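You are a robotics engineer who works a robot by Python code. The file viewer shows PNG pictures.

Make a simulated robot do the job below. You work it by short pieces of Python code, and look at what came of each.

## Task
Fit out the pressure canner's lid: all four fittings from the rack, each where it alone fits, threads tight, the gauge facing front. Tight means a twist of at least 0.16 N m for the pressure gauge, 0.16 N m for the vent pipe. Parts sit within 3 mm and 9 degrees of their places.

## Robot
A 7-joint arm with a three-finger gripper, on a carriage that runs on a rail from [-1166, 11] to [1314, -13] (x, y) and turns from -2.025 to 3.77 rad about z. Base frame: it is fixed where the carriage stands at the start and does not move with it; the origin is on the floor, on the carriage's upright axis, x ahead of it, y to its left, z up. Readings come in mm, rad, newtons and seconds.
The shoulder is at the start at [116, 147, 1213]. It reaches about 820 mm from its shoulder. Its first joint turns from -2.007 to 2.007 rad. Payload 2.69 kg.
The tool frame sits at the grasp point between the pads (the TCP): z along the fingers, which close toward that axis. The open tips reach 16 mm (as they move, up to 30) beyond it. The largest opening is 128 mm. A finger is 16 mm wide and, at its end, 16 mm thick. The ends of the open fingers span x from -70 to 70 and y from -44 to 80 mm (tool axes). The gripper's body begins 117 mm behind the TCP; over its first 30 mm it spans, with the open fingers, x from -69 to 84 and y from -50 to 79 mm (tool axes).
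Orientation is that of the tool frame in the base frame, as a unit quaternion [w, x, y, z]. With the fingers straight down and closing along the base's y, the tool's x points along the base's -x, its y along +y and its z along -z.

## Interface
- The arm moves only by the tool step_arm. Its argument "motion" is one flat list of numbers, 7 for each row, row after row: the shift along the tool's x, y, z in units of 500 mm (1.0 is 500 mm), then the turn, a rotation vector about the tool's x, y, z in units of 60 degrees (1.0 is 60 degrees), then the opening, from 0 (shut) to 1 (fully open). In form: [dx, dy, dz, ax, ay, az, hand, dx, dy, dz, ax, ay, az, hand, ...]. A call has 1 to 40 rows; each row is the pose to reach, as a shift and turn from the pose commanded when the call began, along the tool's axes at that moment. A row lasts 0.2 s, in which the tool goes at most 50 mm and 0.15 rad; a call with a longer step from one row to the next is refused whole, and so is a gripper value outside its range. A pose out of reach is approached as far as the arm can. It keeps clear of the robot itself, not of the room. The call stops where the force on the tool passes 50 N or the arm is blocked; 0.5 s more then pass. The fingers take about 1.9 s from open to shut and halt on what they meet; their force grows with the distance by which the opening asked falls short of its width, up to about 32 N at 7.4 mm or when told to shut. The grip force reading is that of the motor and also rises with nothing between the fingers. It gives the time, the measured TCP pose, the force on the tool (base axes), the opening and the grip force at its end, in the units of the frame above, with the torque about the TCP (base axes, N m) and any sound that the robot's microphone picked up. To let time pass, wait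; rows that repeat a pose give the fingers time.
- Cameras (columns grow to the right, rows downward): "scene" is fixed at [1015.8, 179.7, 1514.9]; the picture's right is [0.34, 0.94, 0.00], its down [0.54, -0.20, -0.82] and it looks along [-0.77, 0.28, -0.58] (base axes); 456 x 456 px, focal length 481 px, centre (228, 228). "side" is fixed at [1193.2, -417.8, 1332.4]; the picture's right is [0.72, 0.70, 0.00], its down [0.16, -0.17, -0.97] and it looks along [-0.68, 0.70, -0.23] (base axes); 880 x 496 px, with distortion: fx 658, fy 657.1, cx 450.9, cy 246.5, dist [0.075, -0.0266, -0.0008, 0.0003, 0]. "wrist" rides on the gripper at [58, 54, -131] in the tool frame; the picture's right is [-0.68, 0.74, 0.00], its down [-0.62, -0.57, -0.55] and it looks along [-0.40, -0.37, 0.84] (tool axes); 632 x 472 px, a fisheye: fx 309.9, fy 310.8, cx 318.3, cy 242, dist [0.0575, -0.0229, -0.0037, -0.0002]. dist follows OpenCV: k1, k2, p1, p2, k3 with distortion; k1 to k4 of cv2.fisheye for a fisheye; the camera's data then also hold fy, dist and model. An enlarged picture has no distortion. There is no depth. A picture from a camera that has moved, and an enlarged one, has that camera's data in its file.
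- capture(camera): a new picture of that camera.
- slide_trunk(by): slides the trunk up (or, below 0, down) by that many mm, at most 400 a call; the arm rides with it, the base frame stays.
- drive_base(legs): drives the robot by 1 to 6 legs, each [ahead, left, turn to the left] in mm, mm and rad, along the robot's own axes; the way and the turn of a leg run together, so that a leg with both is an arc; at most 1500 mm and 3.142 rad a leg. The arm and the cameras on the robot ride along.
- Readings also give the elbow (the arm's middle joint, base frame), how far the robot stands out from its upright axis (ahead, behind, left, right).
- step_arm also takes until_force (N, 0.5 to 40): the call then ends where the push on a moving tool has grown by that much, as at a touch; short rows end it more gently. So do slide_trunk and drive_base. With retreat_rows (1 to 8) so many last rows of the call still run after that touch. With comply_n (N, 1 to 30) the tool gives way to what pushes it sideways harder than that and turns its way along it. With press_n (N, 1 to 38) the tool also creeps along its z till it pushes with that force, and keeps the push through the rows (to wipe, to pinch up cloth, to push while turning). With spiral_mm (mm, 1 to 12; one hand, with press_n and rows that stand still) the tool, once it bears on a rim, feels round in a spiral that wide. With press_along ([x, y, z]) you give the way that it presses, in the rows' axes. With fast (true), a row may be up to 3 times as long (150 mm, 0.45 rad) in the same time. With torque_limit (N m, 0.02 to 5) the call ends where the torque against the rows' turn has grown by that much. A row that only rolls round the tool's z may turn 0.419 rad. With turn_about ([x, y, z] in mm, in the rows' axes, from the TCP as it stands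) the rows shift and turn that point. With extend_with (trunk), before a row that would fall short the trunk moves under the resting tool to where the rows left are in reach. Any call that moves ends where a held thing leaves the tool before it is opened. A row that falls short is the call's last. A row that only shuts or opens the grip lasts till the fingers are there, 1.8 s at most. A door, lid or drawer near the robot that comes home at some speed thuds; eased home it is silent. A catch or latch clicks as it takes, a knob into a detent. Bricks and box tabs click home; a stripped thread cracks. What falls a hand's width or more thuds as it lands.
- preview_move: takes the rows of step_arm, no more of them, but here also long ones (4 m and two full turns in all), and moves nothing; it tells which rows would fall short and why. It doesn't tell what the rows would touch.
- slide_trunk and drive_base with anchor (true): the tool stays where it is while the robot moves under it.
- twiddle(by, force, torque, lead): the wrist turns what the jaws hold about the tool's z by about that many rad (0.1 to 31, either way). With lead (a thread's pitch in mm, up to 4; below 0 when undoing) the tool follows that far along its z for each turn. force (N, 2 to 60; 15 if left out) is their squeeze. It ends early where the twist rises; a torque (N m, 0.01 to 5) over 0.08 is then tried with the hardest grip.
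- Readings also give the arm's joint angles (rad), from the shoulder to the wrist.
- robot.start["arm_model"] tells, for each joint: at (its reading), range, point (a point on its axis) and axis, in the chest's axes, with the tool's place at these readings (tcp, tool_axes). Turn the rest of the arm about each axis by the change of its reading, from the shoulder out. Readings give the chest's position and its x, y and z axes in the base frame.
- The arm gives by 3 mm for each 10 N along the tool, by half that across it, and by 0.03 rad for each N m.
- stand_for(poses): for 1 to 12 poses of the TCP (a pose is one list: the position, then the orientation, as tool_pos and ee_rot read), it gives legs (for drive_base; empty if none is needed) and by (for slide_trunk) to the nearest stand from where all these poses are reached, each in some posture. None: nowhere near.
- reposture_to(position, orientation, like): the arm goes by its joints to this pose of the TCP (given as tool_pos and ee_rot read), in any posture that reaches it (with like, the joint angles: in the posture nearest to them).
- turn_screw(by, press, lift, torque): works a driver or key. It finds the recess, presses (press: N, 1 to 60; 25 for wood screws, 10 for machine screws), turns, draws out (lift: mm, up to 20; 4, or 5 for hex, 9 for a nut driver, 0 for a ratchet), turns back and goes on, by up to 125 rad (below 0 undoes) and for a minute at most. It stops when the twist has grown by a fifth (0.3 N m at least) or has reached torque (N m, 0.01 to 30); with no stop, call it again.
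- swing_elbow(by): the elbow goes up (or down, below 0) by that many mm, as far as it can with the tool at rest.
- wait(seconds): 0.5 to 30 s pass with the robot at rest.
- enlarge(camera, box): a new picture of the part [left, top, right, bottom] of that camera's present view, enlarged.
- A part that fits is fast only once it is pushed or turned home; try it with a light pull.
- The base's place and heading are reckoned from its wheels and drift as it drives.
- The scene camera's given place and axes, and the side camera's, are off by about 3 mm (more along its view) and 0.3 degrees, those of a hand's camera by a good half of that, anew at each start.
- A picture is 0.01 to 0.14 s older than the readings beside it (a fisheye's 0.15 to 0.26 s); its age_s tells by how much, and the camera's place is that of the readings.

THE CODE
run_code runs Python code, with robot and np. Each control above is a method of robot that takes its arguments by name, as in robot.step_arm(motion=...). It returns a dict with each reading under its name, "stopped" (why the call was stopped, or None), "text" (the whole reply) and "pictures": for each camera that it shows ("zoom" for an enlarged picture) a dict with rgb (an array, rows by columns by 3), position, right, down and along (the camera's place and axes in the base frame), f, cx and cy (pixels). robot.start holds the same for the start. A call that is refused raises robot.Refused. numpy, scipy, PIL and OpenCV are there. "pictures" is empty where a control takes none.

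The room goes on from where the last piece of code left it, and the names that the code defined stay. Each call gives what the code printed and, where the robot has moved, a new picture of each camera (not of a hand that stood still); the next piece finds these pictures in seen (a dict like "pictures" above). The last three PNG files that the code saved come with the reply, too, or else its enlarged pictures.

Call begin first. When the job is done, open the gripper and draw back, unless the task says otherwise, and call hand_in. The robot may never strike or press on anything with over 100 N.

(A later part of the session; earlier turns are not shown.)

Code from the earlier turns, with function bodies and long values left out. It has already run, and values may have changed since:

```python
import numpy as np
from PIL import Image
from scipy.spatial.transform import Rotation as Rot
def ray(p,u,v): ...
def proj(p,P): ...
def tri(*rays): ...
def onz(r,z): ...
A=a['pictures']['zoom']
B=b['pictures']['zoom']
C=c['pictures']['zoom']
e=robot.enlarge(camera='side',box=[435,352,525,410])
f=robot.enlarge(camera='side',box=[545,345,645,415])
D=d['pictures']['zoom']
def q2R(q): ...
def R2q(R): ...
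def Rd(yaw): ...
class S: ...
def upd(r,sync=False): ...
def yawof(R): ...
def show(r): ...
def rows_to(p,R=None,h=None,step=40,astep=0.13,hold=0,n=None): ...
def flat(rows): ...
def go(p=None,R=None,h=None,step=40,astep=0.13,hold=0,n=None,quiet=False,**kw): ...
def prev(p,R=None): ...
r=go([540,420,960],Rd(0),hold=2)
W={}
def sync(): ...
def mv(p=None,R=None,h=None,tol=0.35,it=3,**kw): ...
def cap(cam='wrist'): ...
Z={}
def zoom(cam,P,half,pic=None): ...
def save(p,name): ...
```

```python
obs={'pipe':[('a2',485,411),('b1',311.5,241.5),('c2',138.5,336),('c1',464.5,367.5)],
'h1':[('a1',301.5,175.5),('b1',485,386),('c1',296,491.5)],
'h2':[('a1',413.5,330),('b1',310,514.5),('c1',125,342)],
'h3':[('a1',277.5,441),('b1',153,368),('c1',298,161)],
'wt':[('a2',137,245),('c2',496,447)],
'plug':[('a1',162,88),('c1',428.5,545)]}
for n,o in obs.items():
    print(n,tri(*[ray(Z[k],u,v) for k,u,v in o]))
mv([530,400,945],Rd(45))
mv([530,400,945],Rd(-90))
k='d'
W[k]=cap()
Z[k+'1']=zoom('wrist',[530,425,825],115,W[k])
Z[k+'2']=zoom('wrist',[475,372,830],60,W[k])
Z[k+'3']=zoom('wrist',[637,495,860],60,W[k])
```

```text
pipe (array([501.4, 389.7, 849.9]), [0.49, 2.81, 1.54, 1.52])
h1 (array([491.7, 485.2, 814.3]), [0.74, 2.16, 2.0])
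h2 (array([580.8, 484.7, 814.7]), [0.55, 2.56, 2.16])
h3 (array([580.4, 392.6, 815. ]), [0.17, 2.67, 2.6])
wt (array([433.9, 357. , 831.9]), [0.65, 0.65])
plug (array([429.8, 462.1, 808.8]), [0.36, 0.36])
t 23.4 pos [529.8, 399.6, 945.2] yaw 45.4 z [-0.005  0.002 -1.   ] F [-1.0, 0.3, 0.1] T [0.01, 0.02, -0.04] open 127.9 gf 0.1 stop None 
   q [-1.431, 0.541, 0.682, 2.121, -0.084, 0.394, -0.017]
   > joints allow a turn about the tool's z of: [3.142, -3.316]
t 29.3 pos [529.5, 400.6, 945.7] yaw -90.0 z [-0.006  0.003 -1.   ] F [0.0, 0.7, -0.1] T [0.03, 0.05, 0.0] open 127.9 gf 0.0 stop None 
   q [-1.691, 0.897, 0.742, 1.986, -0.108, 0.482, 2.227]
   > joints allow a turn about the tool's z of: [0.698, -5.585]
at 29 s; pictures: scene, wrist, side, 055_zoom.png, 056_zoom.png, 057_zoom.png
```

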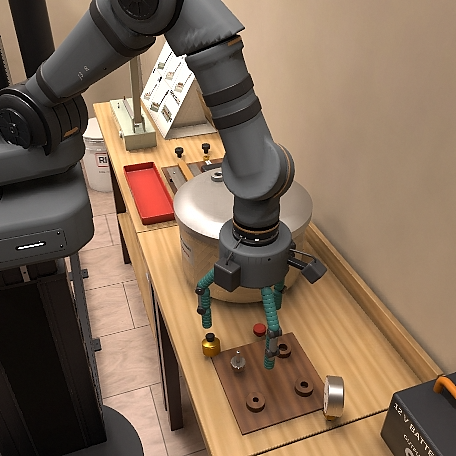

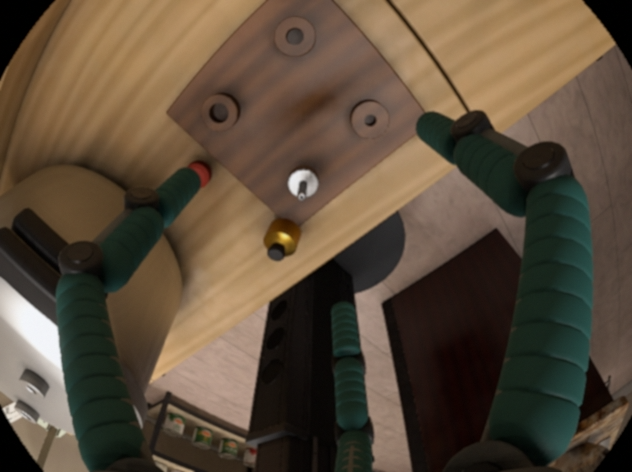

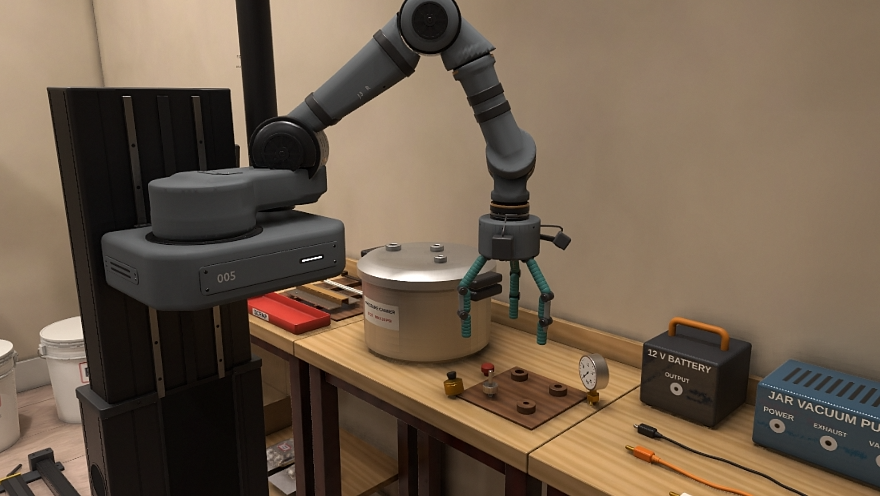

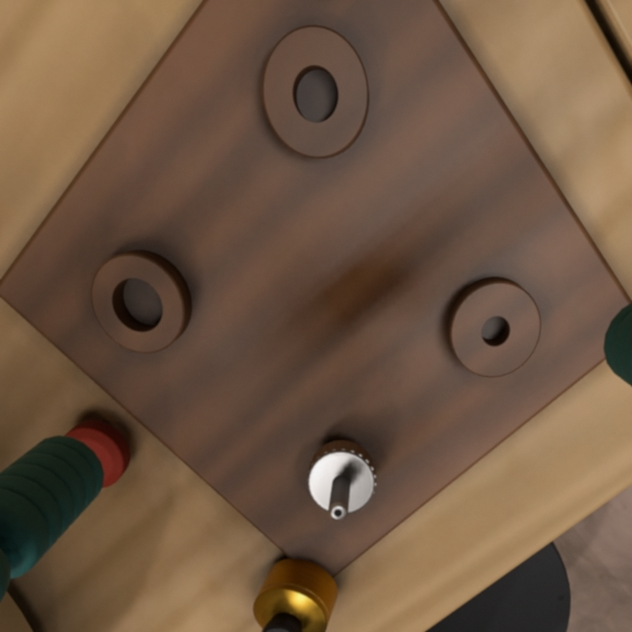

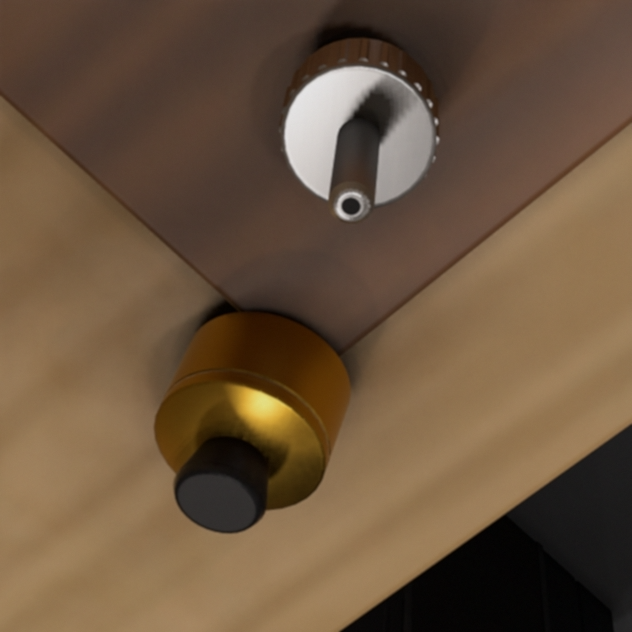

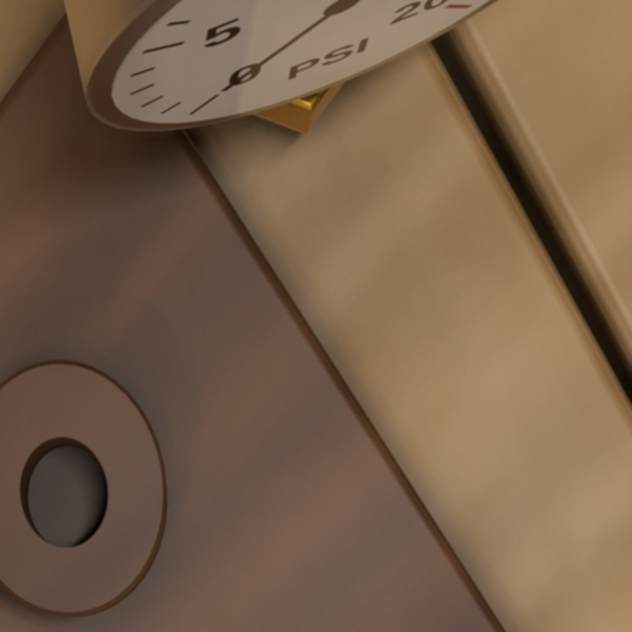

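```python
from scipy.optimize import least_squares
Z['A']=A;Z['B']=B;Z['C']=C;Z['D']=D
for k in 'AD': Z[k]['cam']='side'
for k in 'BC': Z[k]['cam']='scene'
obs['pipe']+=[('d2',351.5,205.5),('A',298,169.5),('B',144,176)]
obs['h1']+=[('d1',137.5,304.5),('A',417,174),('B',262,163)]
obs['h2']+=[('d1',315.5,94),('A',577,233),('B',319,264)]
obs['h3']+=[('d1',495.5,331),('A',445,303),('B',189,304)]
obs['wt']+=[('d2',217.5,501.5),('A',135,178),('B',67,131)]
obs['plug']+=[('A',286,146),('B',200,110)]
def corr(p,x):
    # x: dict cam-> 6 params
    cam=p.get('cam','wrist'); e=x[cam]
    q=dict(p)
    M=np.array([p['right'],p['down'],p['along']]).T
    if cam=='wrist':
        Rt=p['tR']; dR=Rt*Rot.from_rotvec(e[3:])*Rt.inv(); q['position']=p['position']+Rt.apply(e[:3])
    else:
        dR=Rot.from_rotvec(e[3:]); q['position']=p['position']+e[:3]
    M=dR.as_matrix()@M
    q['right'],q['down'],q['along']=M.T
    return q
def BA(obs,pv=(0.2,0.0005),verbose=True):
    names=list(obs); P0=np.array([tri(*[ray(Z[k],u,v) for k,u,v in obs[n]])[0] for n in names])
    views=sorted({tuple(Z[k]['tp']) for n in names for k,u,v in obs[n] if Z[k].get('cam','wrist')=='wrist'})
    def unpack(x):
        return {'wrist':x[:6],'side':x[6:12],'scene':x[12:18]},x[18:18+3*len(names)].reshape(-1,3),x[18+3*len(names):].reshape(-1,6)
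    def res(x,det=False):
        E,P,V=unpack(x); out=[];dd={}
        for i,n in enumerate(names):
            for k,u,v in obs[n]:
                q=corr(Z[k],E)
                Pi=P[i]
                if Z[k].get('cam','wrist')=='wrist':
                    e=V[views.index(tuple(Z[k]['tp']))]
                    Pi=Z[k]['tp']+Rot.from_rotvec(e[3:]).apply(Pi-Z[k]['tp'])+e[:3]
                o,d=ray(q,u,v); w=Pi-o; w=w-d*(w@d)
                out+=list(w/0.25); dd[(n,k)]=round(float(np.linalg.norm(w)),2)
        if det: return dd
        out+=list(E['wrist'][:3]/1.5)+list(E['wrist'][3:]/0.003)
        for c in('side','scene'): out+=list(E[c][:3]/5)+list(E[c][3:]/0.006)
        out+=list((V[:,:3]/pv[0]).ravel())+list((V[:,3:]/pv[1]).ravel())
        return np.array(out)
    x0=np.r_[np.zeros(18),P0.ravel(),np.zeros(6*len(views))]
    s=least_squares(res,x0,x_scale='jac')
    E,P,V=unpack(s.x)
    cov=np.linalg.inv(s.jac.T@s.jac); sd=np.sqrt(np.diag(cov))
    if verbose:
        print('cost',s.cost)
        for c in E: print(c,E[c][:3].round(2),np.degrees(E[c][3:]).round(2))
        for i,n in enumerate(names): print(n,P[i].round(1),sd[18+3*i:21+3*i].round(2))
        print(res(s.x,True)); print(np.c_[V[:,:3].round(2),(V[:,3:]*1000).round(1)])
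    return E,dict(zip(names,P))
E,PT=BA(obs)
```

```text
cost 97.41017586402981
wrist [-0.39 -1.84 -0.  ] [ 0.22 -0.29  0.13]
side [-5.63  5.34  3.26] [ 0.02 -0.45  0.25]
scene [-4.44  2.06  2.97] [ 0.27 -0.75  0.14]
pipe [502.5 390.9 858. ] [0.2  0.18 1.83]
h1 [493.5 482.7 823.8] [0.29 0.38 1.98]
h2 [579.6 481.9 824.5] [0.3  0.37 1.95]
h3 [579.  393.  824.3] [0.24 0.19 1.91]
wt [437.6 360.4 842.9] [0.44 0.33 1.89]
plug [435.2 460.8 824.7] [0.48 0.38 2.02]
{('pipe', 'a2'): 0.32, ('pipe', 'b1'): 0.35, ('pipe', 'c2'): 0.22, ('pipe', 'c1'): 0.26, ('pipe', 'd2'): 0.24, ('pipe', 'A'): 0.23, ('pipe', 'B'): 0.56, ('h1', 'a1'): 0.36, ('h1', 'b1'): 0.21, ('h1', 'c1'): 0.17, ('h1', 'd1'): 0.31, ('h1', 'A'): 0.39, ('h1', 'B'): 0.42, ('h2', 'a1'): 0.34, ('h2', 'b1'): 0.67, ('h2', 'c1'): 0.29, ('h2', 'd1'): 0.14, ('h2', 'A'): 0.17, ('h2', 'B'): 0.25, ('h3', 'a1'): 0.31, ('h3', 'b1'): 0.75, ('h3', 'c1'): 0.56, ('h3', 'd1'): 0.5, ('h3', 'A'): 0.12, ('h3', 'B'): 0.2, ('wt', 'a2'): 0.19, ('wt', 'c2'): 0.15, ('wt', 'd2'): 0.34, ('wt', 'A'): 0.07, ('wt', 'B'): 0.11, ('plug', 'a1'): 0.56, ('plug', 'c1'): 1.03, ('plug', 'A'): 0.51, ('plug', 'B'): 0.15}
[[ 0.08  0.99  0.38  0.8  -0.1   0.4 ]
 [-0.37  0.6  -0.09  0.4   0.3  -0.2 ]
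 [ 0.34 -1.03 -0.43 -0.9  -0.5  -0.1 ]
 [-0.07 -0.55  0.16 -0.4   0.1  -0.1 ]]
at 29 s; pictures: none, as the robot has not moved
```

```python
mv([530,400,1130],Rd(-45))
mv([235,490,1110],Rd(0))
k='e'
W[k]=cap()
Z[k+'1']=zoom('wrist',[230,490,1012],125,W[k])
save(Z['e1'],'e1.png')
mv([235,490,1110],Rd(90))
k='f'
W[k]=cap()
Z[k+'1']=zoom('wrist',[230,490,1012],125,W[k])
save(Z['f1'],'f1.png')
mv([235,490,1110],Rd(179.9))
k='g'
W[k]=cap()
Z[k+'1']=zoom('wrist',[230,490,1012],125,W[k])
save(Z['g1'],'g1.png')
```

```text
t 33.1 pos [529.4, 400.8, 1128.6] yaw -45.0 z [ 0.001 -0.009 -1.   ] F [1.3, -0.6, 0.2] T [0.02, 0.02, -0.02] open 127.9 gf 0.1 stop None 
   q [-1.482, 0.6, 0.26, 1.876, -0.333, 1.185, 1.346]
   > joints allow a turn about the tool's z of: [1.745, -4.712]
t 37.2 pos [235.8, 490.3, 1112.1] yaw -0.5 z [-0.008  0.    -1.   ] F [0.3, -0.3, -0.4] T [-0.01, 0.03, 0.0] open 127.9 gf 0.1 stop None 
   q [-1.66, -0.079, 0.34, 1.822, -0.302, 1.145, 1.426]
   > joints allow a turn about the tool's z of: [1.571, -4.538]
t 42.0 pos [235.3, 489.7, 1110.2] yaw 90.0 z [ 0.001  0.001 -1.   ] F [0.3, -0.4, -0.9] T [0.01, 0.02, 0.02] open 127.9 gf 0.0 stop None 
   q [-1.447, -0.396, 0.365, 1.787, -0.319, 1.161, -0.04]
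   > joints allow a turn about the tool's z of: [3.142, -2.967]
t 46.6 pos [233.8, 490.1, 1110.2] yaw 179.8 z [ 0.006 -0.    -1.   ] F [-0.6, 0.5, 0.6] T [-0.01, 0.03, -0.03] open 127.9 gf 0.0 stop None 
   q [-1.272, -0.641, 0.408, 1.716, -0.333, 1.196, -1.552]
   > joints allow a turn about the tool's z of: [4.712, -1.396]
at 47 s; pictures: scene, wrist, side, e1.png, f1.png, g1.png
```

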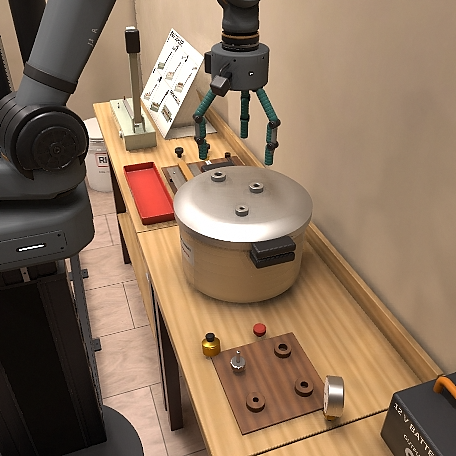

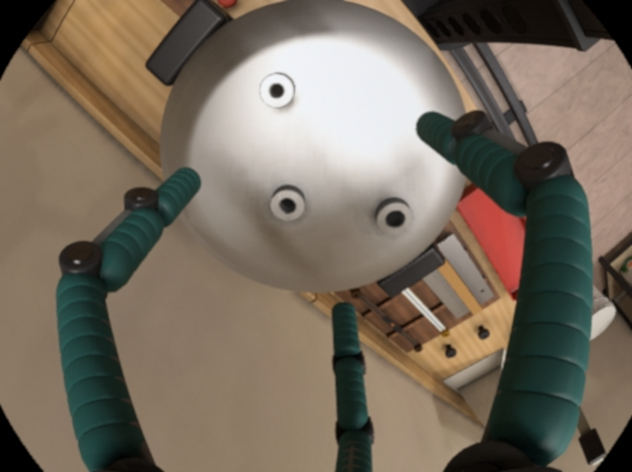

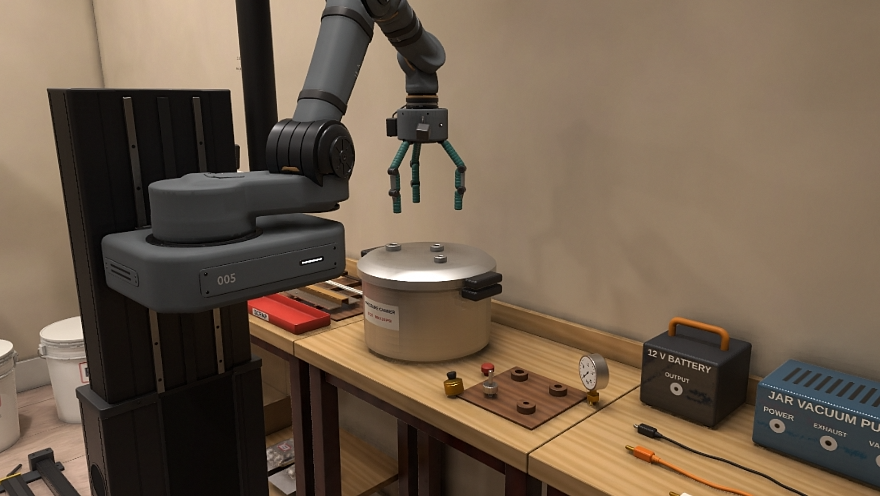

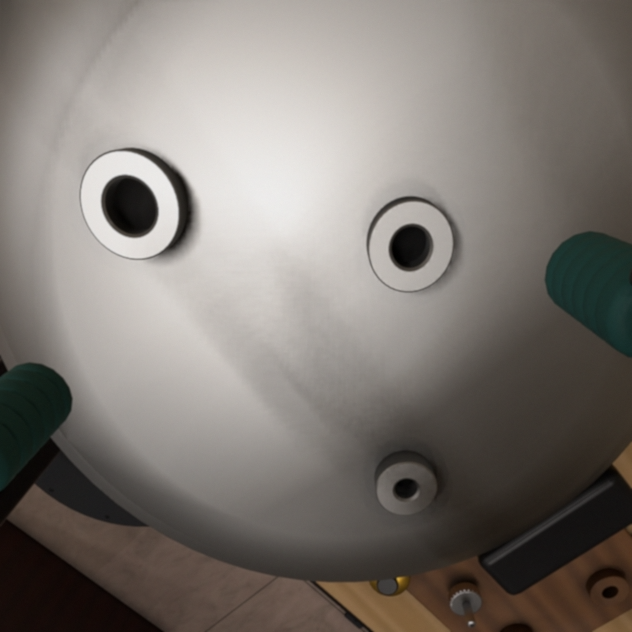

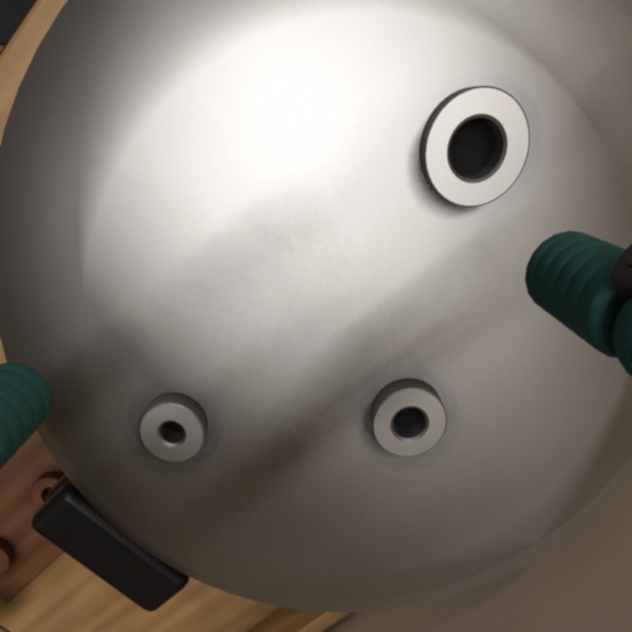

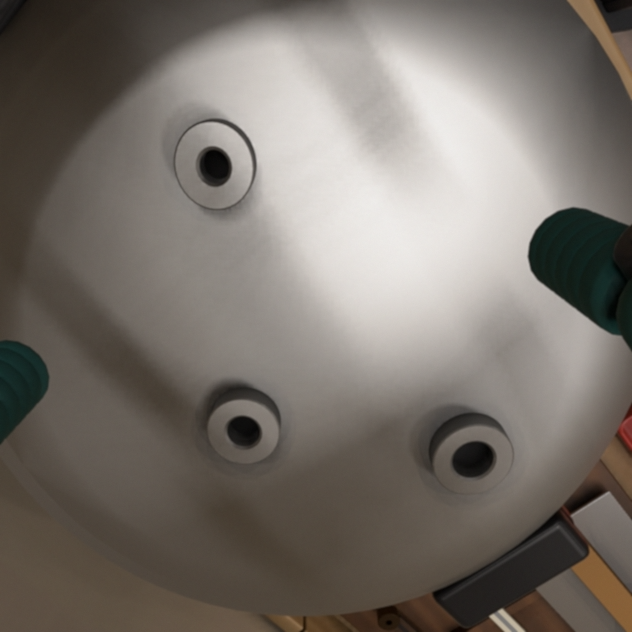

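```python
obs['big']=[('e1',130,206),('f1',477,147.5),('g1',473.5,460),('D',237,106),('C',146,73)]
obs['mid']=[('e1',410.5,247),('f1',409.5,422.5),('g1',244,431.5),('D',477,111),('C',263,107)]
obs['small']=[('e1',406,489.5),('f1',171.5,433),('g1',214,165.5),('D',496,171),('C',219,177)]
obs['pipe']+=[('e1',471,624.5)]
obs['h3']+=[('e1',610,593)]
obs['wt']+=[('e1',387.5,586)]
E,PT=BA(obs,pv=(0.6,0.001))
def cr(k,u,v): return ray(corr(Z[k],E),u,v)
def onv(r,P):
    # intersect with vertical plane through P facing camera
    o,d=r; n=np.array(P,float)-o; n[2]=0; n/=np.linalg.norm(n)
    return o+d*((np.array(P)-o)@n)/(d@n)
Z['E']=e['pictures']['zoom'];Z['F']=f['pictures']['zoom'];Z['E']['cam']='side';Z['F']['cam']='side'
def dia(k,a,b,P):
    p1=onv(cr(k,*a),P);p2=onv(cr(k,*b),P); return round(np.linalg.norm(p1-p2),1),((p1+p2)/2).round(1)
print('pipe knurl top',dia('E',(465,277),(595,277),PT['pipe']),'bot',dia('E',(464,332),(596,332),PT['pipe']))
print('pipe tube',dia('E',(513,200),(549,200),PT['pipe']),'thread',dia('E',(507,375),(550,375),PT['pipe']))
print('plug cap top',dia('E',(449,122),(564,122),PT['plug']),'bot',dia('E',(450,158),(563,158),PT['plug']),'stem',dia('E',(470,193),(541,193),PT['plug']))
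print('wt top',dia('E',(125,264),(286,231),PT['wt']),'bot',dia('E',(139,358),(303,328),PT['wt']),'knob',dia('E',(152,190),(235,174),PT['wt']))
G=np.array([636,499,850.])
print('gauge thread',dia('F',(398,416),(449,416),G),'hex top',dia('F',(384,341),(468,341),G),'hex bot',dia('F',(383,388),(467,388),G))
for n,k,a_,b_ in [('big','D',(213,106),(261,106)),('big o','D',(195,108),(280,108)),('mid','D',(458,111),(496,111)),('mid o','D',(440,113),(516,113)),('small','D',(481,171),(511,171)),('small o','D',(461,173),(532,173))]:
    print(n,dia(k,a_,b_,PT[n.split()[0]]))
```

```text
cost 27260.211648801203
wrist [-7.85  5.51  4.71] [3.71 0.14 1.  ]
side [-58.49  28.29   5.56] [-0.05 -0.27 -0.97]
scene [-44.56  20.01   9.35] [-0.36 -1.63  0.03]
pipe [492.9 390.9 882.7] [0.3  0.29 1.59]
h1 [485.9 480.8 849.1] [0.32 0.36 1.69]
h2 [566.2 480.9 847.7] [0.36 0.38 1.67]
h3 [565.2 404.6 843. ] [0.35 0.33 1.64]
wt [432.1 361.5 869.3] [0.33 0.31 1.6 ]
plug [431.1 460.6 850.7] [0.38 0.35 1.7 ]
big [ 174.   473.5 1028.3] [0.45 0.41 1.56]
mid [ 239.   526.  1029.7] [0.38 0.38 1.54]
small [ 301.1  471.8 1028.1] [0.34 0.32 1.49]
{('pipe', 'a2'): 5.71, ('pipe', 'b1'): 5.29, ('pipe', 'c2'): 1.42, ('pipe', 'c1'): 1.38, ('pipe', 'd2'): 5.05, ('pipe', 'A'): 1.96, ('pipe', 'B'): 3.91, ('pipe', 'e1'): 22.5, ('h1', 'a1'): 0.31, ('h1', 'b1'): 2.56, ('h1', 'c1'): 2.15, ('h1', 'd1'): 0.75, ('h1', 'A'): 1.14, ('h1', 'B'): 0.66, ('h2', 'a1'): 2.05, ('h2', 'b1'): 0.13, ('h2', 'c1'): 1.19, ('h2', 'd1'): 1.2, ('h2', 'A'): 1.54, ('h2', 'B'): 1.16, ('h3', 'a1'): 9.87, ('h3', 'b1'): 4.32, ('h3', 'c1'): 7.72, ('h3', 'd1'): 7.84, ('h3', 'A'): 5.2, ('h3', 'B'): 7.22, ('h3', 'e1'): 38.03, ('wt', 'a2'): 5.13, ('wt', 'c2'): 4.94, ('wt', 'd2'): 4.25, ('wt', 'A'): 1.73, ('wt', 'B'): 3.09, ('wt', 'e1'): 18.07, ('plug',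 'a1'): 0.23, ('plug', 'c1'): 0.32, ('plug', 'A'): 0.27, ('plug', 'B'): 0.21, ('big', 'e1'): 6.97, ('big', 'f1'): 1.55, ('big', 'g1'): 0.84, ('big', 'D'): 3.41, ('big', 'C'): 3.21, ('mid', 'e1'): 2.56, ('mid', 'f1'): 1.85, ('mid', 'g1'): 1.53, ('mid', 'D'): 1.23, ('mid', 'C'): 0.95, ('small', 'e1'): 2.61, ('small', 'f1'): 1.61, ('small', 'g1'): 0.57, ('small', 'D'): 1.11, ('small', 'C'): 0.82}
[[-12.23   4.56   4.54   1.3    3.1   -0.4 ]
 [-11.21   4.27   2.81   0.4    1.8    1.1 ]
 [-16.63   6.06  19.02  12.3    8.    38.5 ]
 [ 11.88  -4.72   0.47  -5.9   -4.    -5.4 ]
 [  5.43  -3.73  -9.31  -3.4   -4.6  -12.5 ]
 [ 10.53   0.07  -9.48   0.1   -1.7   -6.3 ]
 [ 10.62  -7.11  -7.28  -5.2   -9.4  -12.8 ]]
pipe knurl top (np.float64(25.0), array([494.7, 392.4, 857.5])) bot (np.float64(25.5), array([494.9, 392.5, 846. ]))
pipe tube (np.float64(6.9), array([494.7, 392.4, 873.6])) thread (np.float64(8.3), array([494.8, 392.5, 837. ]))
plug cap top (np.float64(24.0), array([431.5, 460.9, 848.3])) bot (np.float64(23.6), array([431.6, 461. , 840.1])) stem (np.float64(14.9), array([431.6, 461. , 832.2]))
wt top (np.float64(32.4), array([435.3, 364.4, 854. ])) bot (np.float64(33.0), array([437.6, 366.6, 833.6])) knob (np.float64(16.6), array([433.5, 362.8, 867.9]))
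gauge thread (np.float64(11.6), array([627.3, 494.1, 832.1])) hex top (np.float64(19.0), array([626.9, 493.9, 850.9])) hex bot (np.float64(19.0), array([627.2, 494.1, 839.2]))
big (np.float64(17.5), array([ 171.8,  471.1, 1029.4]))
big o (np.float64(30.9), array([ 172. ,  471.2, 1028.7]))
mid (np.float64(13.8), array([ 239.8,  526.8, 1029.2]))
mid o (np.float64(27.6), array([ 240.1,  527.1, 1028.4]))
small (np.float64(10.2), array([ 301.9,  472.5, 1027.9]))
small o (np.float64(24.3), array([ 302. ,  472.6, 1027.2]))
at 47 s; pictures: none, as the robot has not moved
```

```python
obs['h3'].pop(); print(proj(Z['e1'],[[579.6,481.9,824.5],[579,393,824.3]]))
obs['h2']+=[('e1',610,593)]
E,PT=BA(obs,pv=(0.6,0.001))
print('pipe knurl top',dia('E',(465,277),(595,277),PT['pipe']),'bot',dia('E',(464,332),(596,332),PT['pipe']))
print('pipe tube',dia('E',(513,200),(549,200),PT['pipe']),'thread',dia('E',(507,375),(550,375),PT['pipe']))
print('plug cap top',dia('E',(449,122),(564,122),PT['plug']),'bot',dia('E',(450,158),(563,158),PT['plug']),'stem',dia('E',(470,193),(541,193),PT['plug']))
print('wt top',dia('E',(125,264),(286,231),PT['wt']),'bot',dia('E',(139,358),(303,328),PT['wt']),'knob',dia('E',(152,190),(235,174),PT['wt']))
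G=np.array([636,499,850.])
print('gauge thread',dia('F',(398,416),(449,416),G),'hex top',dia('F',(384,341),(468,341),G),'hex bot',dia('F',(383,388),(467,388),G))
for n,k,a_,b_ in [('big','D',(213,106),(261,106)),('big o','D',(195,108),(280,108)),('mid','D',(458,111),(496,111)),('mid o','D',(440,113),(516,113)),('small','D',(481,171),(511,171)),('small o','D',(461,173),(532,173))]:
    print(n,dia(k,a_,b_,PT[n.split()[0]]))
```

```text
[[606.98177335 596.53340655]
 [516.02915189 649.5906435 ]]
cost 57.161286808755484
wrist [ 0.13 -1.58  0.68] [ 0.15 -0.18  0.1 ]
side [-1.75  1.86  3.63] [-0.12 -0.29  0.19]
scene [ 0.27 -0.14  3.65] [ 0.21 -0.56 -0.04]
pipe [502.3 390.9 855.8] [0.3  0.29 1.59]
h1 [493.3 483.3 821.1] [0.32 0.36 1.69]
h2 [580.1 482.4 821.8] [0.36 0.38 1.66]
h3 [579.3 392.9 821.8] [0.36 0.34 1.63]
wt [437.2 360.4 841.1] [0.33 0.31 1.61]
plug [434.6 461.4 822.4] [0.38 0.35 1.71]
big [ 151.3  476.2 1006.9] [0.47 0.43 1.59]
mid [ 223.6  535.6 1007.2] [0.39 0.39 1.57]
small [ 295.2  475.  1007.5] [0.34 0.32 1.51]
{('pipe', 'a2'): 0.17, ('pipe', 'b1'): 0.37, ('pipe', 'c2'): 0.21, ('pipe', 'c1'): 0.28, ('pipe', 'd2'): 0.07, ('pipe', 'A'): 0.05, ('pipe', 'B'): 0.65, ('pipe', 'e1'): 0.35, ('h1', 'a1'): 0.38, ('h1', 'b1'): 0.25, ('h1', 'c1'): 0.42, ('h1', 'd1'): 0.23, ('h1', 'A'): 0.33, ('h1', 'B'): 0.36, ('h2', 'a1'): 0.22, ('h2', 'b1'): 0.4, ('h2', 'c1'): 0.26, ('h2', 'd1'): 0.06, ('h2', 'A'): 0.02, ('h2', 'B'): 0.43, ('h2', 'e1'): 0.26, ('h3', 'a1'): 0.03, ('h3', 'b1'): 0.38, ('h3', 'c1'): 0.21, ('h3', 'd1'): 0.28, ('h3', 'A'): 0.03, ('h3', 'B'): 0.32, ('wt', 'a2'): 0.17, ('wt', 'c2'): 0.15, ('wt', 'd2'): 0.08, ('wt', 'A'): 0.1, ('wt', 'B'): 0.22, ('wt', 'e1'): 0.12, ('plug', 'a1'): 0.56, ('plug', 'c1'): 1.03, ('plug', 'A'): 0.46, ('plug', 'B'): 0.26, ('big', 'e1'):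 0.12, ('big', 'f1'): 0.12, ('big', 'g1'): 0.19, ('big', 'D'): 0.16, ('big', 'C'): 0.39, ('mid', 'e1'): 0.01, ('mid', 'f1'): 0.1, ('mid', 'g1'): 0.07, ('mid', 'D'): 0.07, ('mid', 'C'): 0.16, ('small', 'e1'): 0.06, ('small', 'f1'): 0.07, ('small', 'g1'): 0.11, ('small', 'D'): 0.25, ('small', 'C'): 0.16}
[[-0.58 -0.1   0.44 -0.    0.3  -0.2 ]
 [-0.03  0.44  0.07  0.1   0.   -0.1 ]
 [ 0.94 -0.29  0.28 -0.2  -1.   -0.8 ]
 [-0.    0.91  0.23  0.3  -0.1   1.3 ]
 [-0.41  1.26 -0.46  0.4   0.2  -0.2 ]
 [ 0.82 -1.51 -0.71 -0.7  -1.3   0.2 ]
 [-0.77 -0.69  0.25 -0.2   0.5  -0.1 ]]
pipe knurl top (np.float64(26.3), array([502.7, 391.3, 829.9])) bot (np.float64(26.8), array([502.9, 391.4, 817.8]))
pipe tube (np.float64(7.3), array([502.7, 391.2, 846.8])) thread (np.float64(8.7), array([502.7, 391.3, 808.3]))
plug cap top (np.float64(25.2), array([435. , 461.8, 820.1])) bot (np.float64(24.8), array([435.1, 461.8, 811.6])) stem (np.float64(15.6), array([435. , 461.8, 803.2]))
wt top (np.float64(34.1), array([439.2, 362.3, 825.1])) bot (np.float64(34.7), array([441.6, 364.6, 803.6])) knob (np.float64(17.5), array([437.4, 360.6, 839.7]))
gauge thread (np.float64(12.2), array([639.6, 501.2, 802.9])) hex top (np.float64(19.9), array([639.2, 501. , 822.7])) hex bot (np.float64(20.0), array([639.6, 501.2, 810.3]))
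big (np.float64(18.5), array([ 151.4,  476.3, 1007. ]))
big o (np.float64(32.8), array([ 151.5,  476.4, 1006.2]))
mid (np.float64(14.6), array([ 223.6,  535.6, 1007.1]))
mid o (np.float64(29.3), array([ 223.9,  535.8, 1006.3]))
small (np.float64(10.8), array([ 295.1,  474.8, 1007.5]))
small o (np.float64(25.6), array([ 295.2,  475. , 1006.8]))
at 47 s; pictures: none, as the robot has not moved
```

```python
mv([502.3,390.9,1110],Rd(170),it=0)
mv([502.3,390.9,905],Rd(170),h=55/128,hold=2)
k='h'
W[k]=cap()
Z['h1']=zoom('wrist',[502.3,390.9,850],70,W[k])
Z['h2']=zoom('side',[502.3,390.9,850],50); Z['h2']['cam']='side'
Z['h3']=zoom('scene',[502.3,390.9,850],45); Z['h3']['cam']='scene'
for kk in ('h1','h2','h3'): print(proj(corr(Z[kk],E),PT['pipe']))
```

```text
t 48.7 pos [505.3, 391.7, 1108.7] yaw 170.2 z [-0.012  0.003 -1.   ] F [0.7, 0.1, -0.2] T [0.04, -0.01, -0.02] open 127.9 gf 0.1 stop None 
   q [-0.757, -0.525, 0.209, 2.032, -0.269, 1.051, -1.983]
   > joints allow a turn about the tool's z of: [5.411, -1.047]
t 52.2 pos [500.8, 390.0, 905.0] yaw 170.1 z [-0.004 -0.004 -1.   ] F [0.4, -1.0, 0.5] T [0.0, 0.0, 0.02] open 55.3 gf 0.0 stop None 
   q [-0.723, -0.588, 0.794, 2.19, -0.021, 0.188, -1.731]
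   > joints allow a turn about the tool's z of: [5.061, -1.222]
[[325.08490557 336.80422914]]
[[447.5222221  231.97359758]]
[[214.32688405 200.30454602]]
at 52 s; pictures: scene, wrist, side, 088_zoom.png, 090_zoom.png, 092_zoom.png
```

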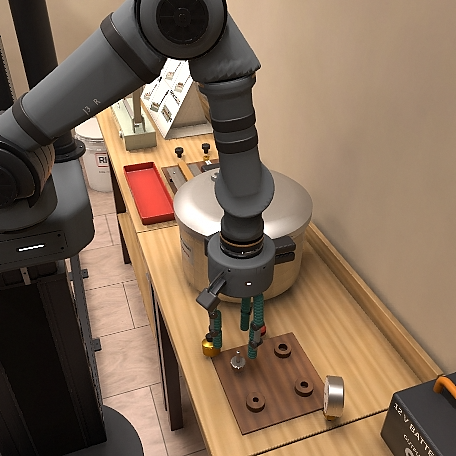

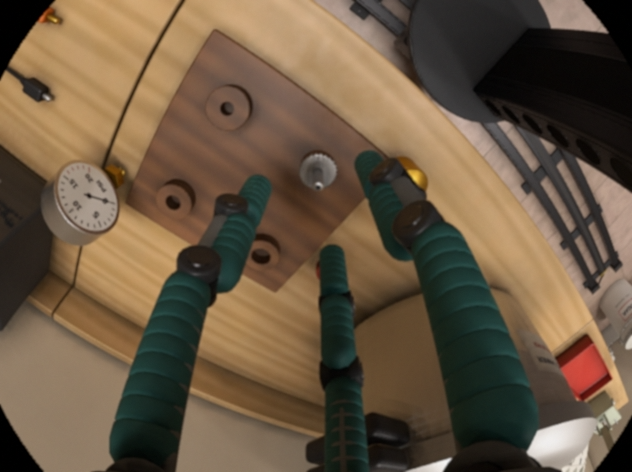

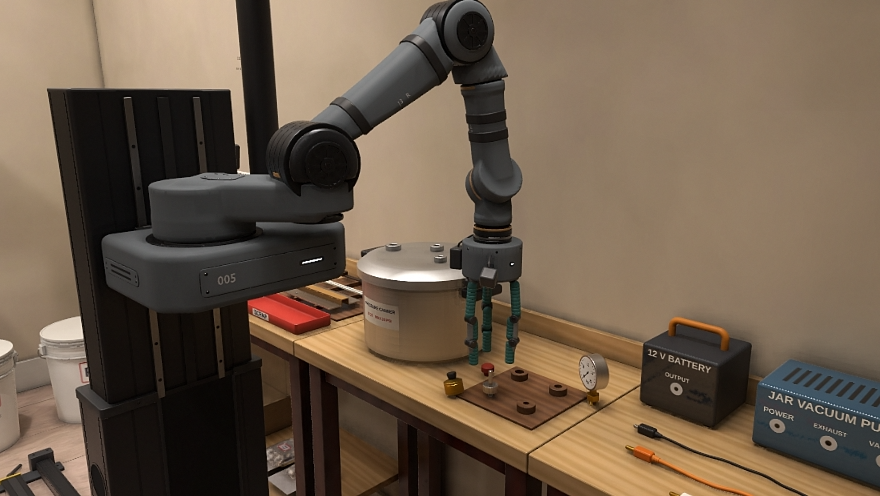

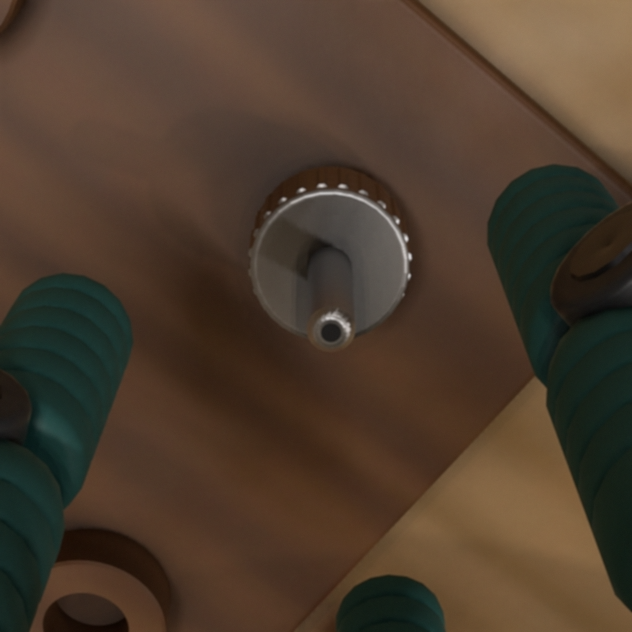

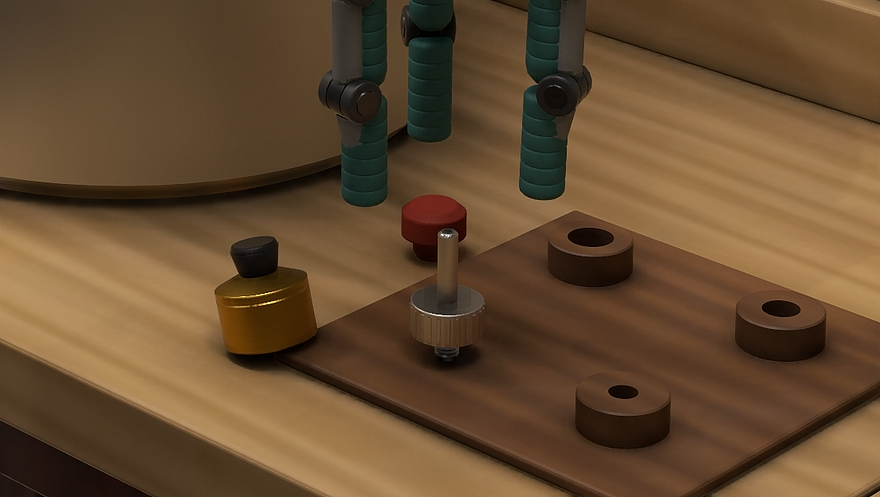

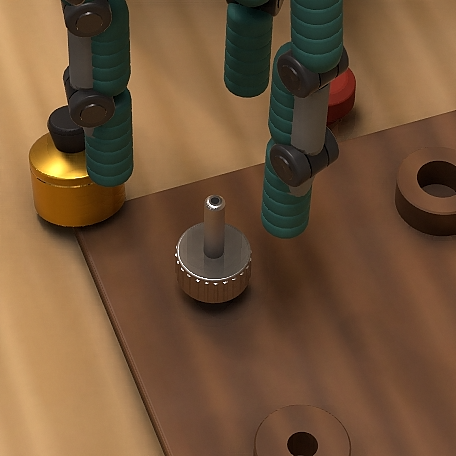

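```python
def tips(z,opening,L=29.5):
    r=opening/2+8
    return np.array([z['tp']+z['tR'].apply([r*np.cos(a),r*np.sin(a),L]) for a in np.radians([90,210,330])])
for kk in ('h2','h3','h1'): print(kk,proj(corr(Z[kk],E),tips(Z[kk],55.3)).round(1))
print(onz(cr('h1',331,331.5),855.8))
for p in ([502.3,390.9,880],[502.3,390.9,860],[502.3,390.9,848]):
    sync(); r=go(p,Rd(170),step=10,hold=1)
Z['i1']=zoom('wrist',[502.3,390.9,835],70)
Z['i2']=zoom('side',[502.3,390.9,830],42); Z['i2']['cam']='side'
Z['i3']=zoom('scene',[502.3,390.9,830],38); Z['i3']['cam']='scene'
```

```text
h2 [[362.  203.1]
 [427.1 139. ]
 [539.7 196.8]]
h3 [[107.1 172.7]
 [243.7  84.6]
 [281.7 223.7]]
h1 [[553.1 220.8]
 [392.5 610.2]
 [ 77.  324.3]]
[502.18093656 389.73267788 855.8       ]
t 53.3 pos [503.9, 391.1, 878.4] yaw 169.9 z [ 0.002 -0.004 -1.   ] F [0.4, 0.4, 0.7] T [0.02, 0.01, 0.01] open 55.3 gf 0.1 stop None 
   q [-0.852, -0.401, 0.855, 2.204, -0.051, 0.101, -1.717]
   > joints allow a turn about the tool's z of: [5.061, -1.396]
t 54.1 pos [503.1, 389.4, 859.4] yaw 170.1 z [ 0.002  0.002 -1.   ] F [0.3, 0.4, -1.5] T [-0.01, -0.03, 0.0] open 55.3 gf 0.1 stop None 
   q [-0.843, -0.415, 0.918, 2.201, -0.084, 0.023, -1.639]
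   > joints allow a turn about the tool's z of: [6.283, -4.014]
t 55.1 pos [501.3, 391.6, 848.6] yaw 170.1 z [ 0.002 -0.    -1.   ] F [-1.0, -0.6, 0.3] T [0.03, 0.0, -0.01] open 55.3 gf 0.1 stop None 
   q [-0.831, -0.44, 0.962, 2.169, -0.098, 0.01, -1.607]
   > joints allow a turn about the tool's z of: [6.283, -1.396]
at 55 s; pictures: scene, wrist, side, 098_zoom.png, 100_zoom.png, 102_zoom.png
```

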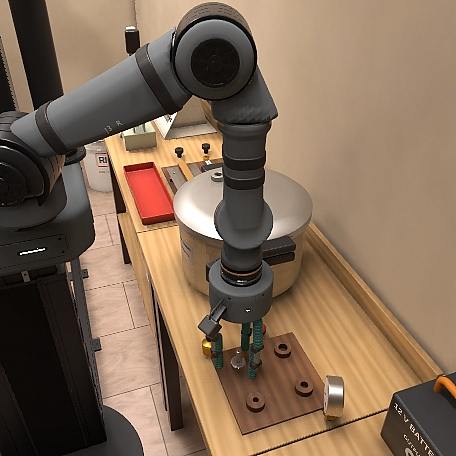

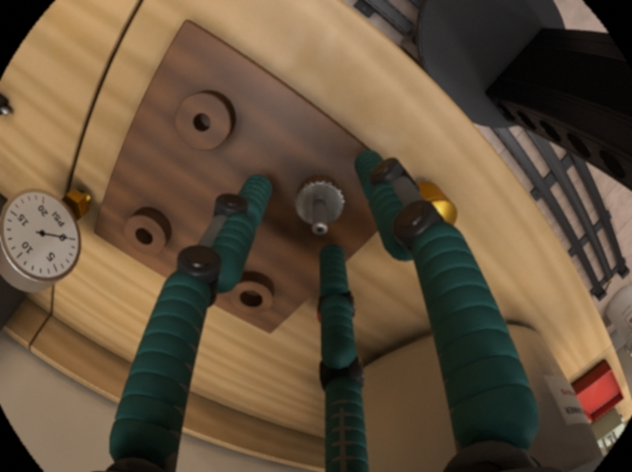

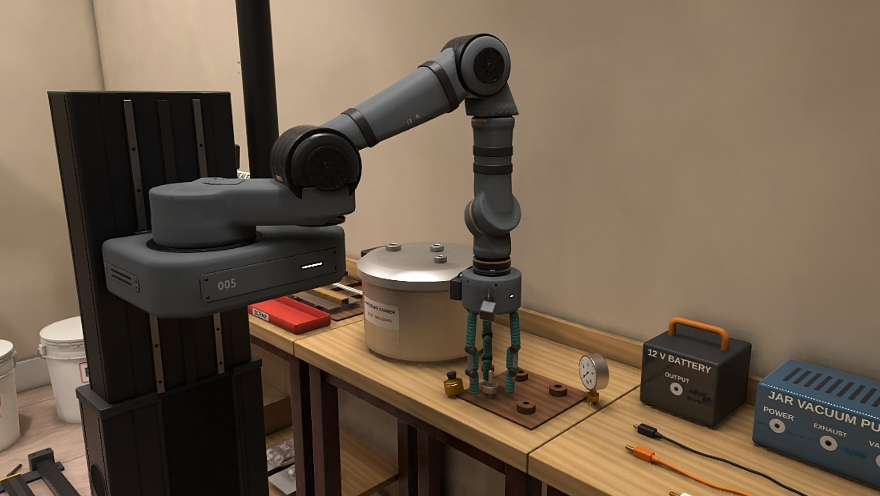

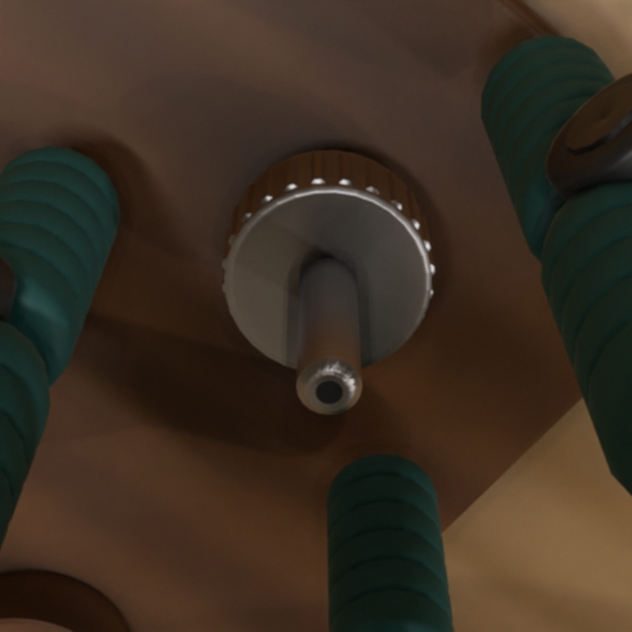

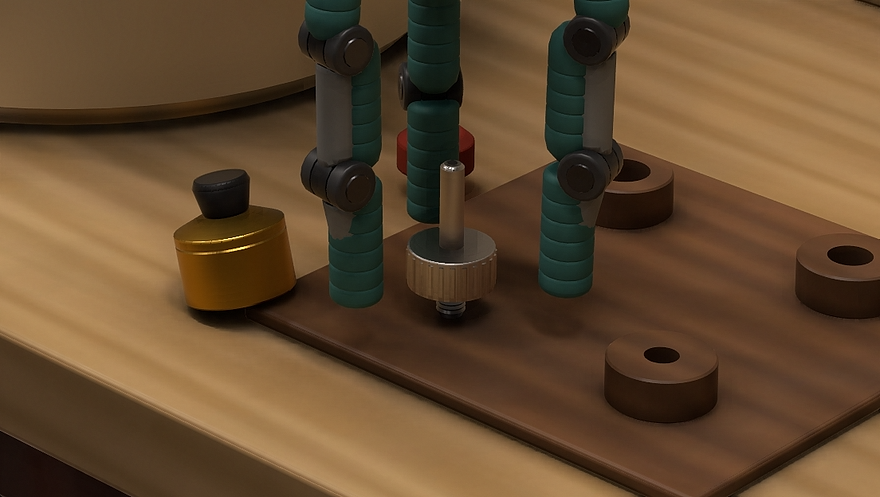

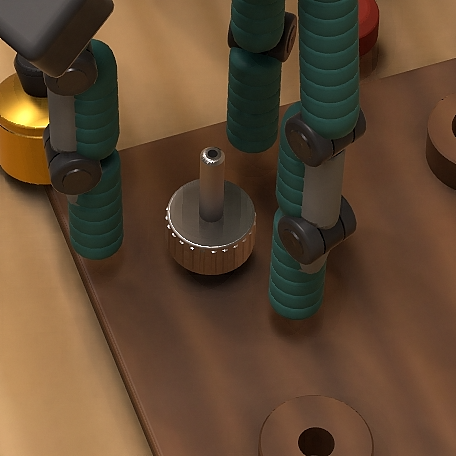

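```python
def totool(z,P): return z['tR'].inv().apply(np.array(P)-z['tp'])
def tray(k,u,v):
    o,d=cr(k,u,v); z=Z[k]; return totool(z,o),z['tR'].inv().apply(d)
print('tip',onz(tray('i1',329.5,391),-7.2),'knurl',onz(tray('i1',327,278),18.7))
T=[tri(cr('i2',*a_),cr('i3',*b_)) for a_,b_ in [((356,297),(96.5,243)),((434,214),(252,137)),((565.5,288),(295.5,303))]]
print(T,np.mean([t[0] for t in T],0))
print('knurl top',tri(cr('i2',451.5,246.5),cr('i3',211,213)),'tip',tri(cr('i2',452,164.5),cr('i3',213,153.5)))
print(S.last['tool_pos'])
for kk in ('i2','i3','i1'): print(kk,proj(corr(Z[kk],E),tips(Z[kk],55.3)).round(1))
for i in range(3):
    r=robot.wait(seconds=0.5); print(r['tool_pos'],r['ee_rot'])
```

```text
tip [ 2.17135831  1.51752666 -7.2       ] knurl [ 2.61179324  1.73649331 18.7       ]
[(array([496. , 357.2, 822.7]), [0.45, 0.45]), (array([474.9, 415.3, 822.7]), [0.11, 0.11]), (array([535.5, 404.5, 822.7]), [0.4, 0.4])] [502.13333333 392.33333333 822.7       ]
knurl top (array([502.8, 391. , 829.6]), [0.06, 0.06]) tip (array([502.2, 391.3, 855.4]), [0.09, 0.09])
[501.3, 391.6, 848.6]
i2 [[353.4 309.3]
 [430.1 225.1]
 [563.  299.6]]
i3 [[ 92.2 248.4]
 [247.8 143.2]
 [291.1 308.2]]
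i1 [[547.7  80.3]
 [383.5 479.8]
 [ 61.3 186.4]]
[501.3, 391.7, 849.0] [0.0, 0.996, -0.086, 0.001]
[501.3, 391.7, 849.0] [0.0, 0.996, -0.086, 0.001]
[501.3, 391.6, 849.0] [0.0, 0.996, -0.086, 0.001]
at 57 s; pictures: scene, wrist, side
```

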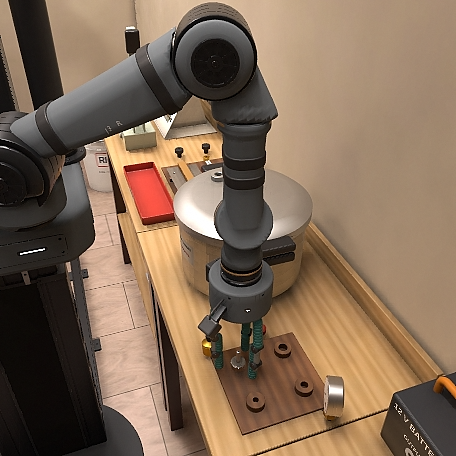

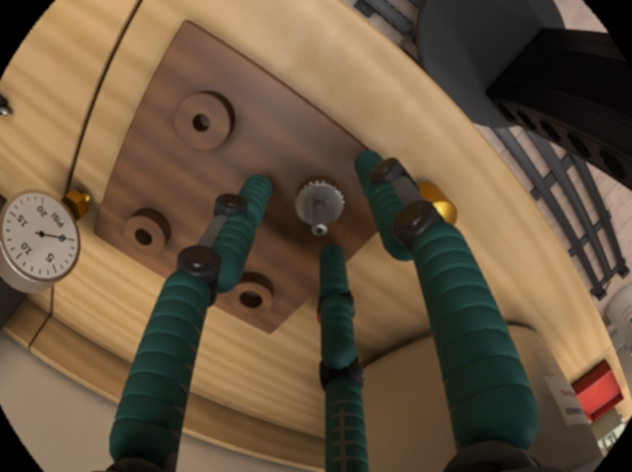

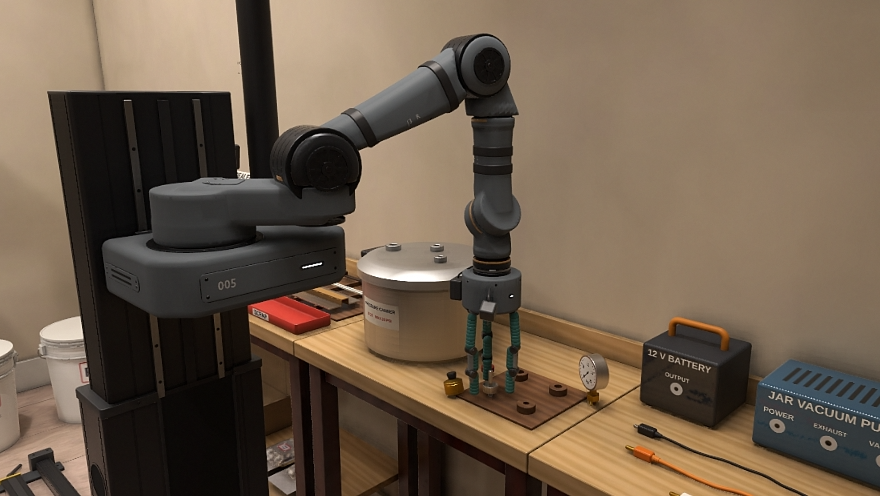

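```python
def rel(d,dR=None,**kw):
    R=S.R if dR is None else dR*S.R
    return go(S.p+np.array(d,float),R,**kw)
def views(k,P,hw=70,hs=42,hc=38):
    Z[k+'1']=zoom('wrist',P,hw)
    Z[k+'2']=zoom('side',P,hs); Z[k+'2']['cam']='side'
    Z[k+'3']=zoom('scene',P,hc); Z[k+'3']['cam']='scene'
r=rel([0.8,-1.0,-4.3],n=2,hold=1)
r=go(h=33/128,hold=3)
views('j',[502.3,390.9,832])
```

```text
t 57.3 pos [502.6, 392.6, 845.1] yaw 170.1 z [ 0.     0.002 -1.   ] F [0.4, 0.1, -0.2] T [0.0, -0.01, -0.02] open 55.3 gf 0.0 stop None 
   q [-0.817, -0.457, 0.976, 2.162, -0.099, 0.003, -1.599]
   > joints allow a turn about the tool's z of: [6.283, -4.189]
t 58.6 pos [502.7, 392.6, 845.1] yaw 170.1 z [ 0.     0.002 -1.   ] F [-0.5, -0.3, -0.6] T [0.03, 0.0, 0.0] open 33.2 gf 0.1 stop None 
   q [-0.817, -0.457, 0.976, 2.162, -0.099, 0.003, -1.599]
   > mean force: [0.12, -0.09, 0.0]
   > joints allow a turn about the tool's z of: [6.283, -4.189]
at 59 s; pictures: scene, wrist, side, 111_zoom.png, 113_zoom.png, 115_zoom.png
```

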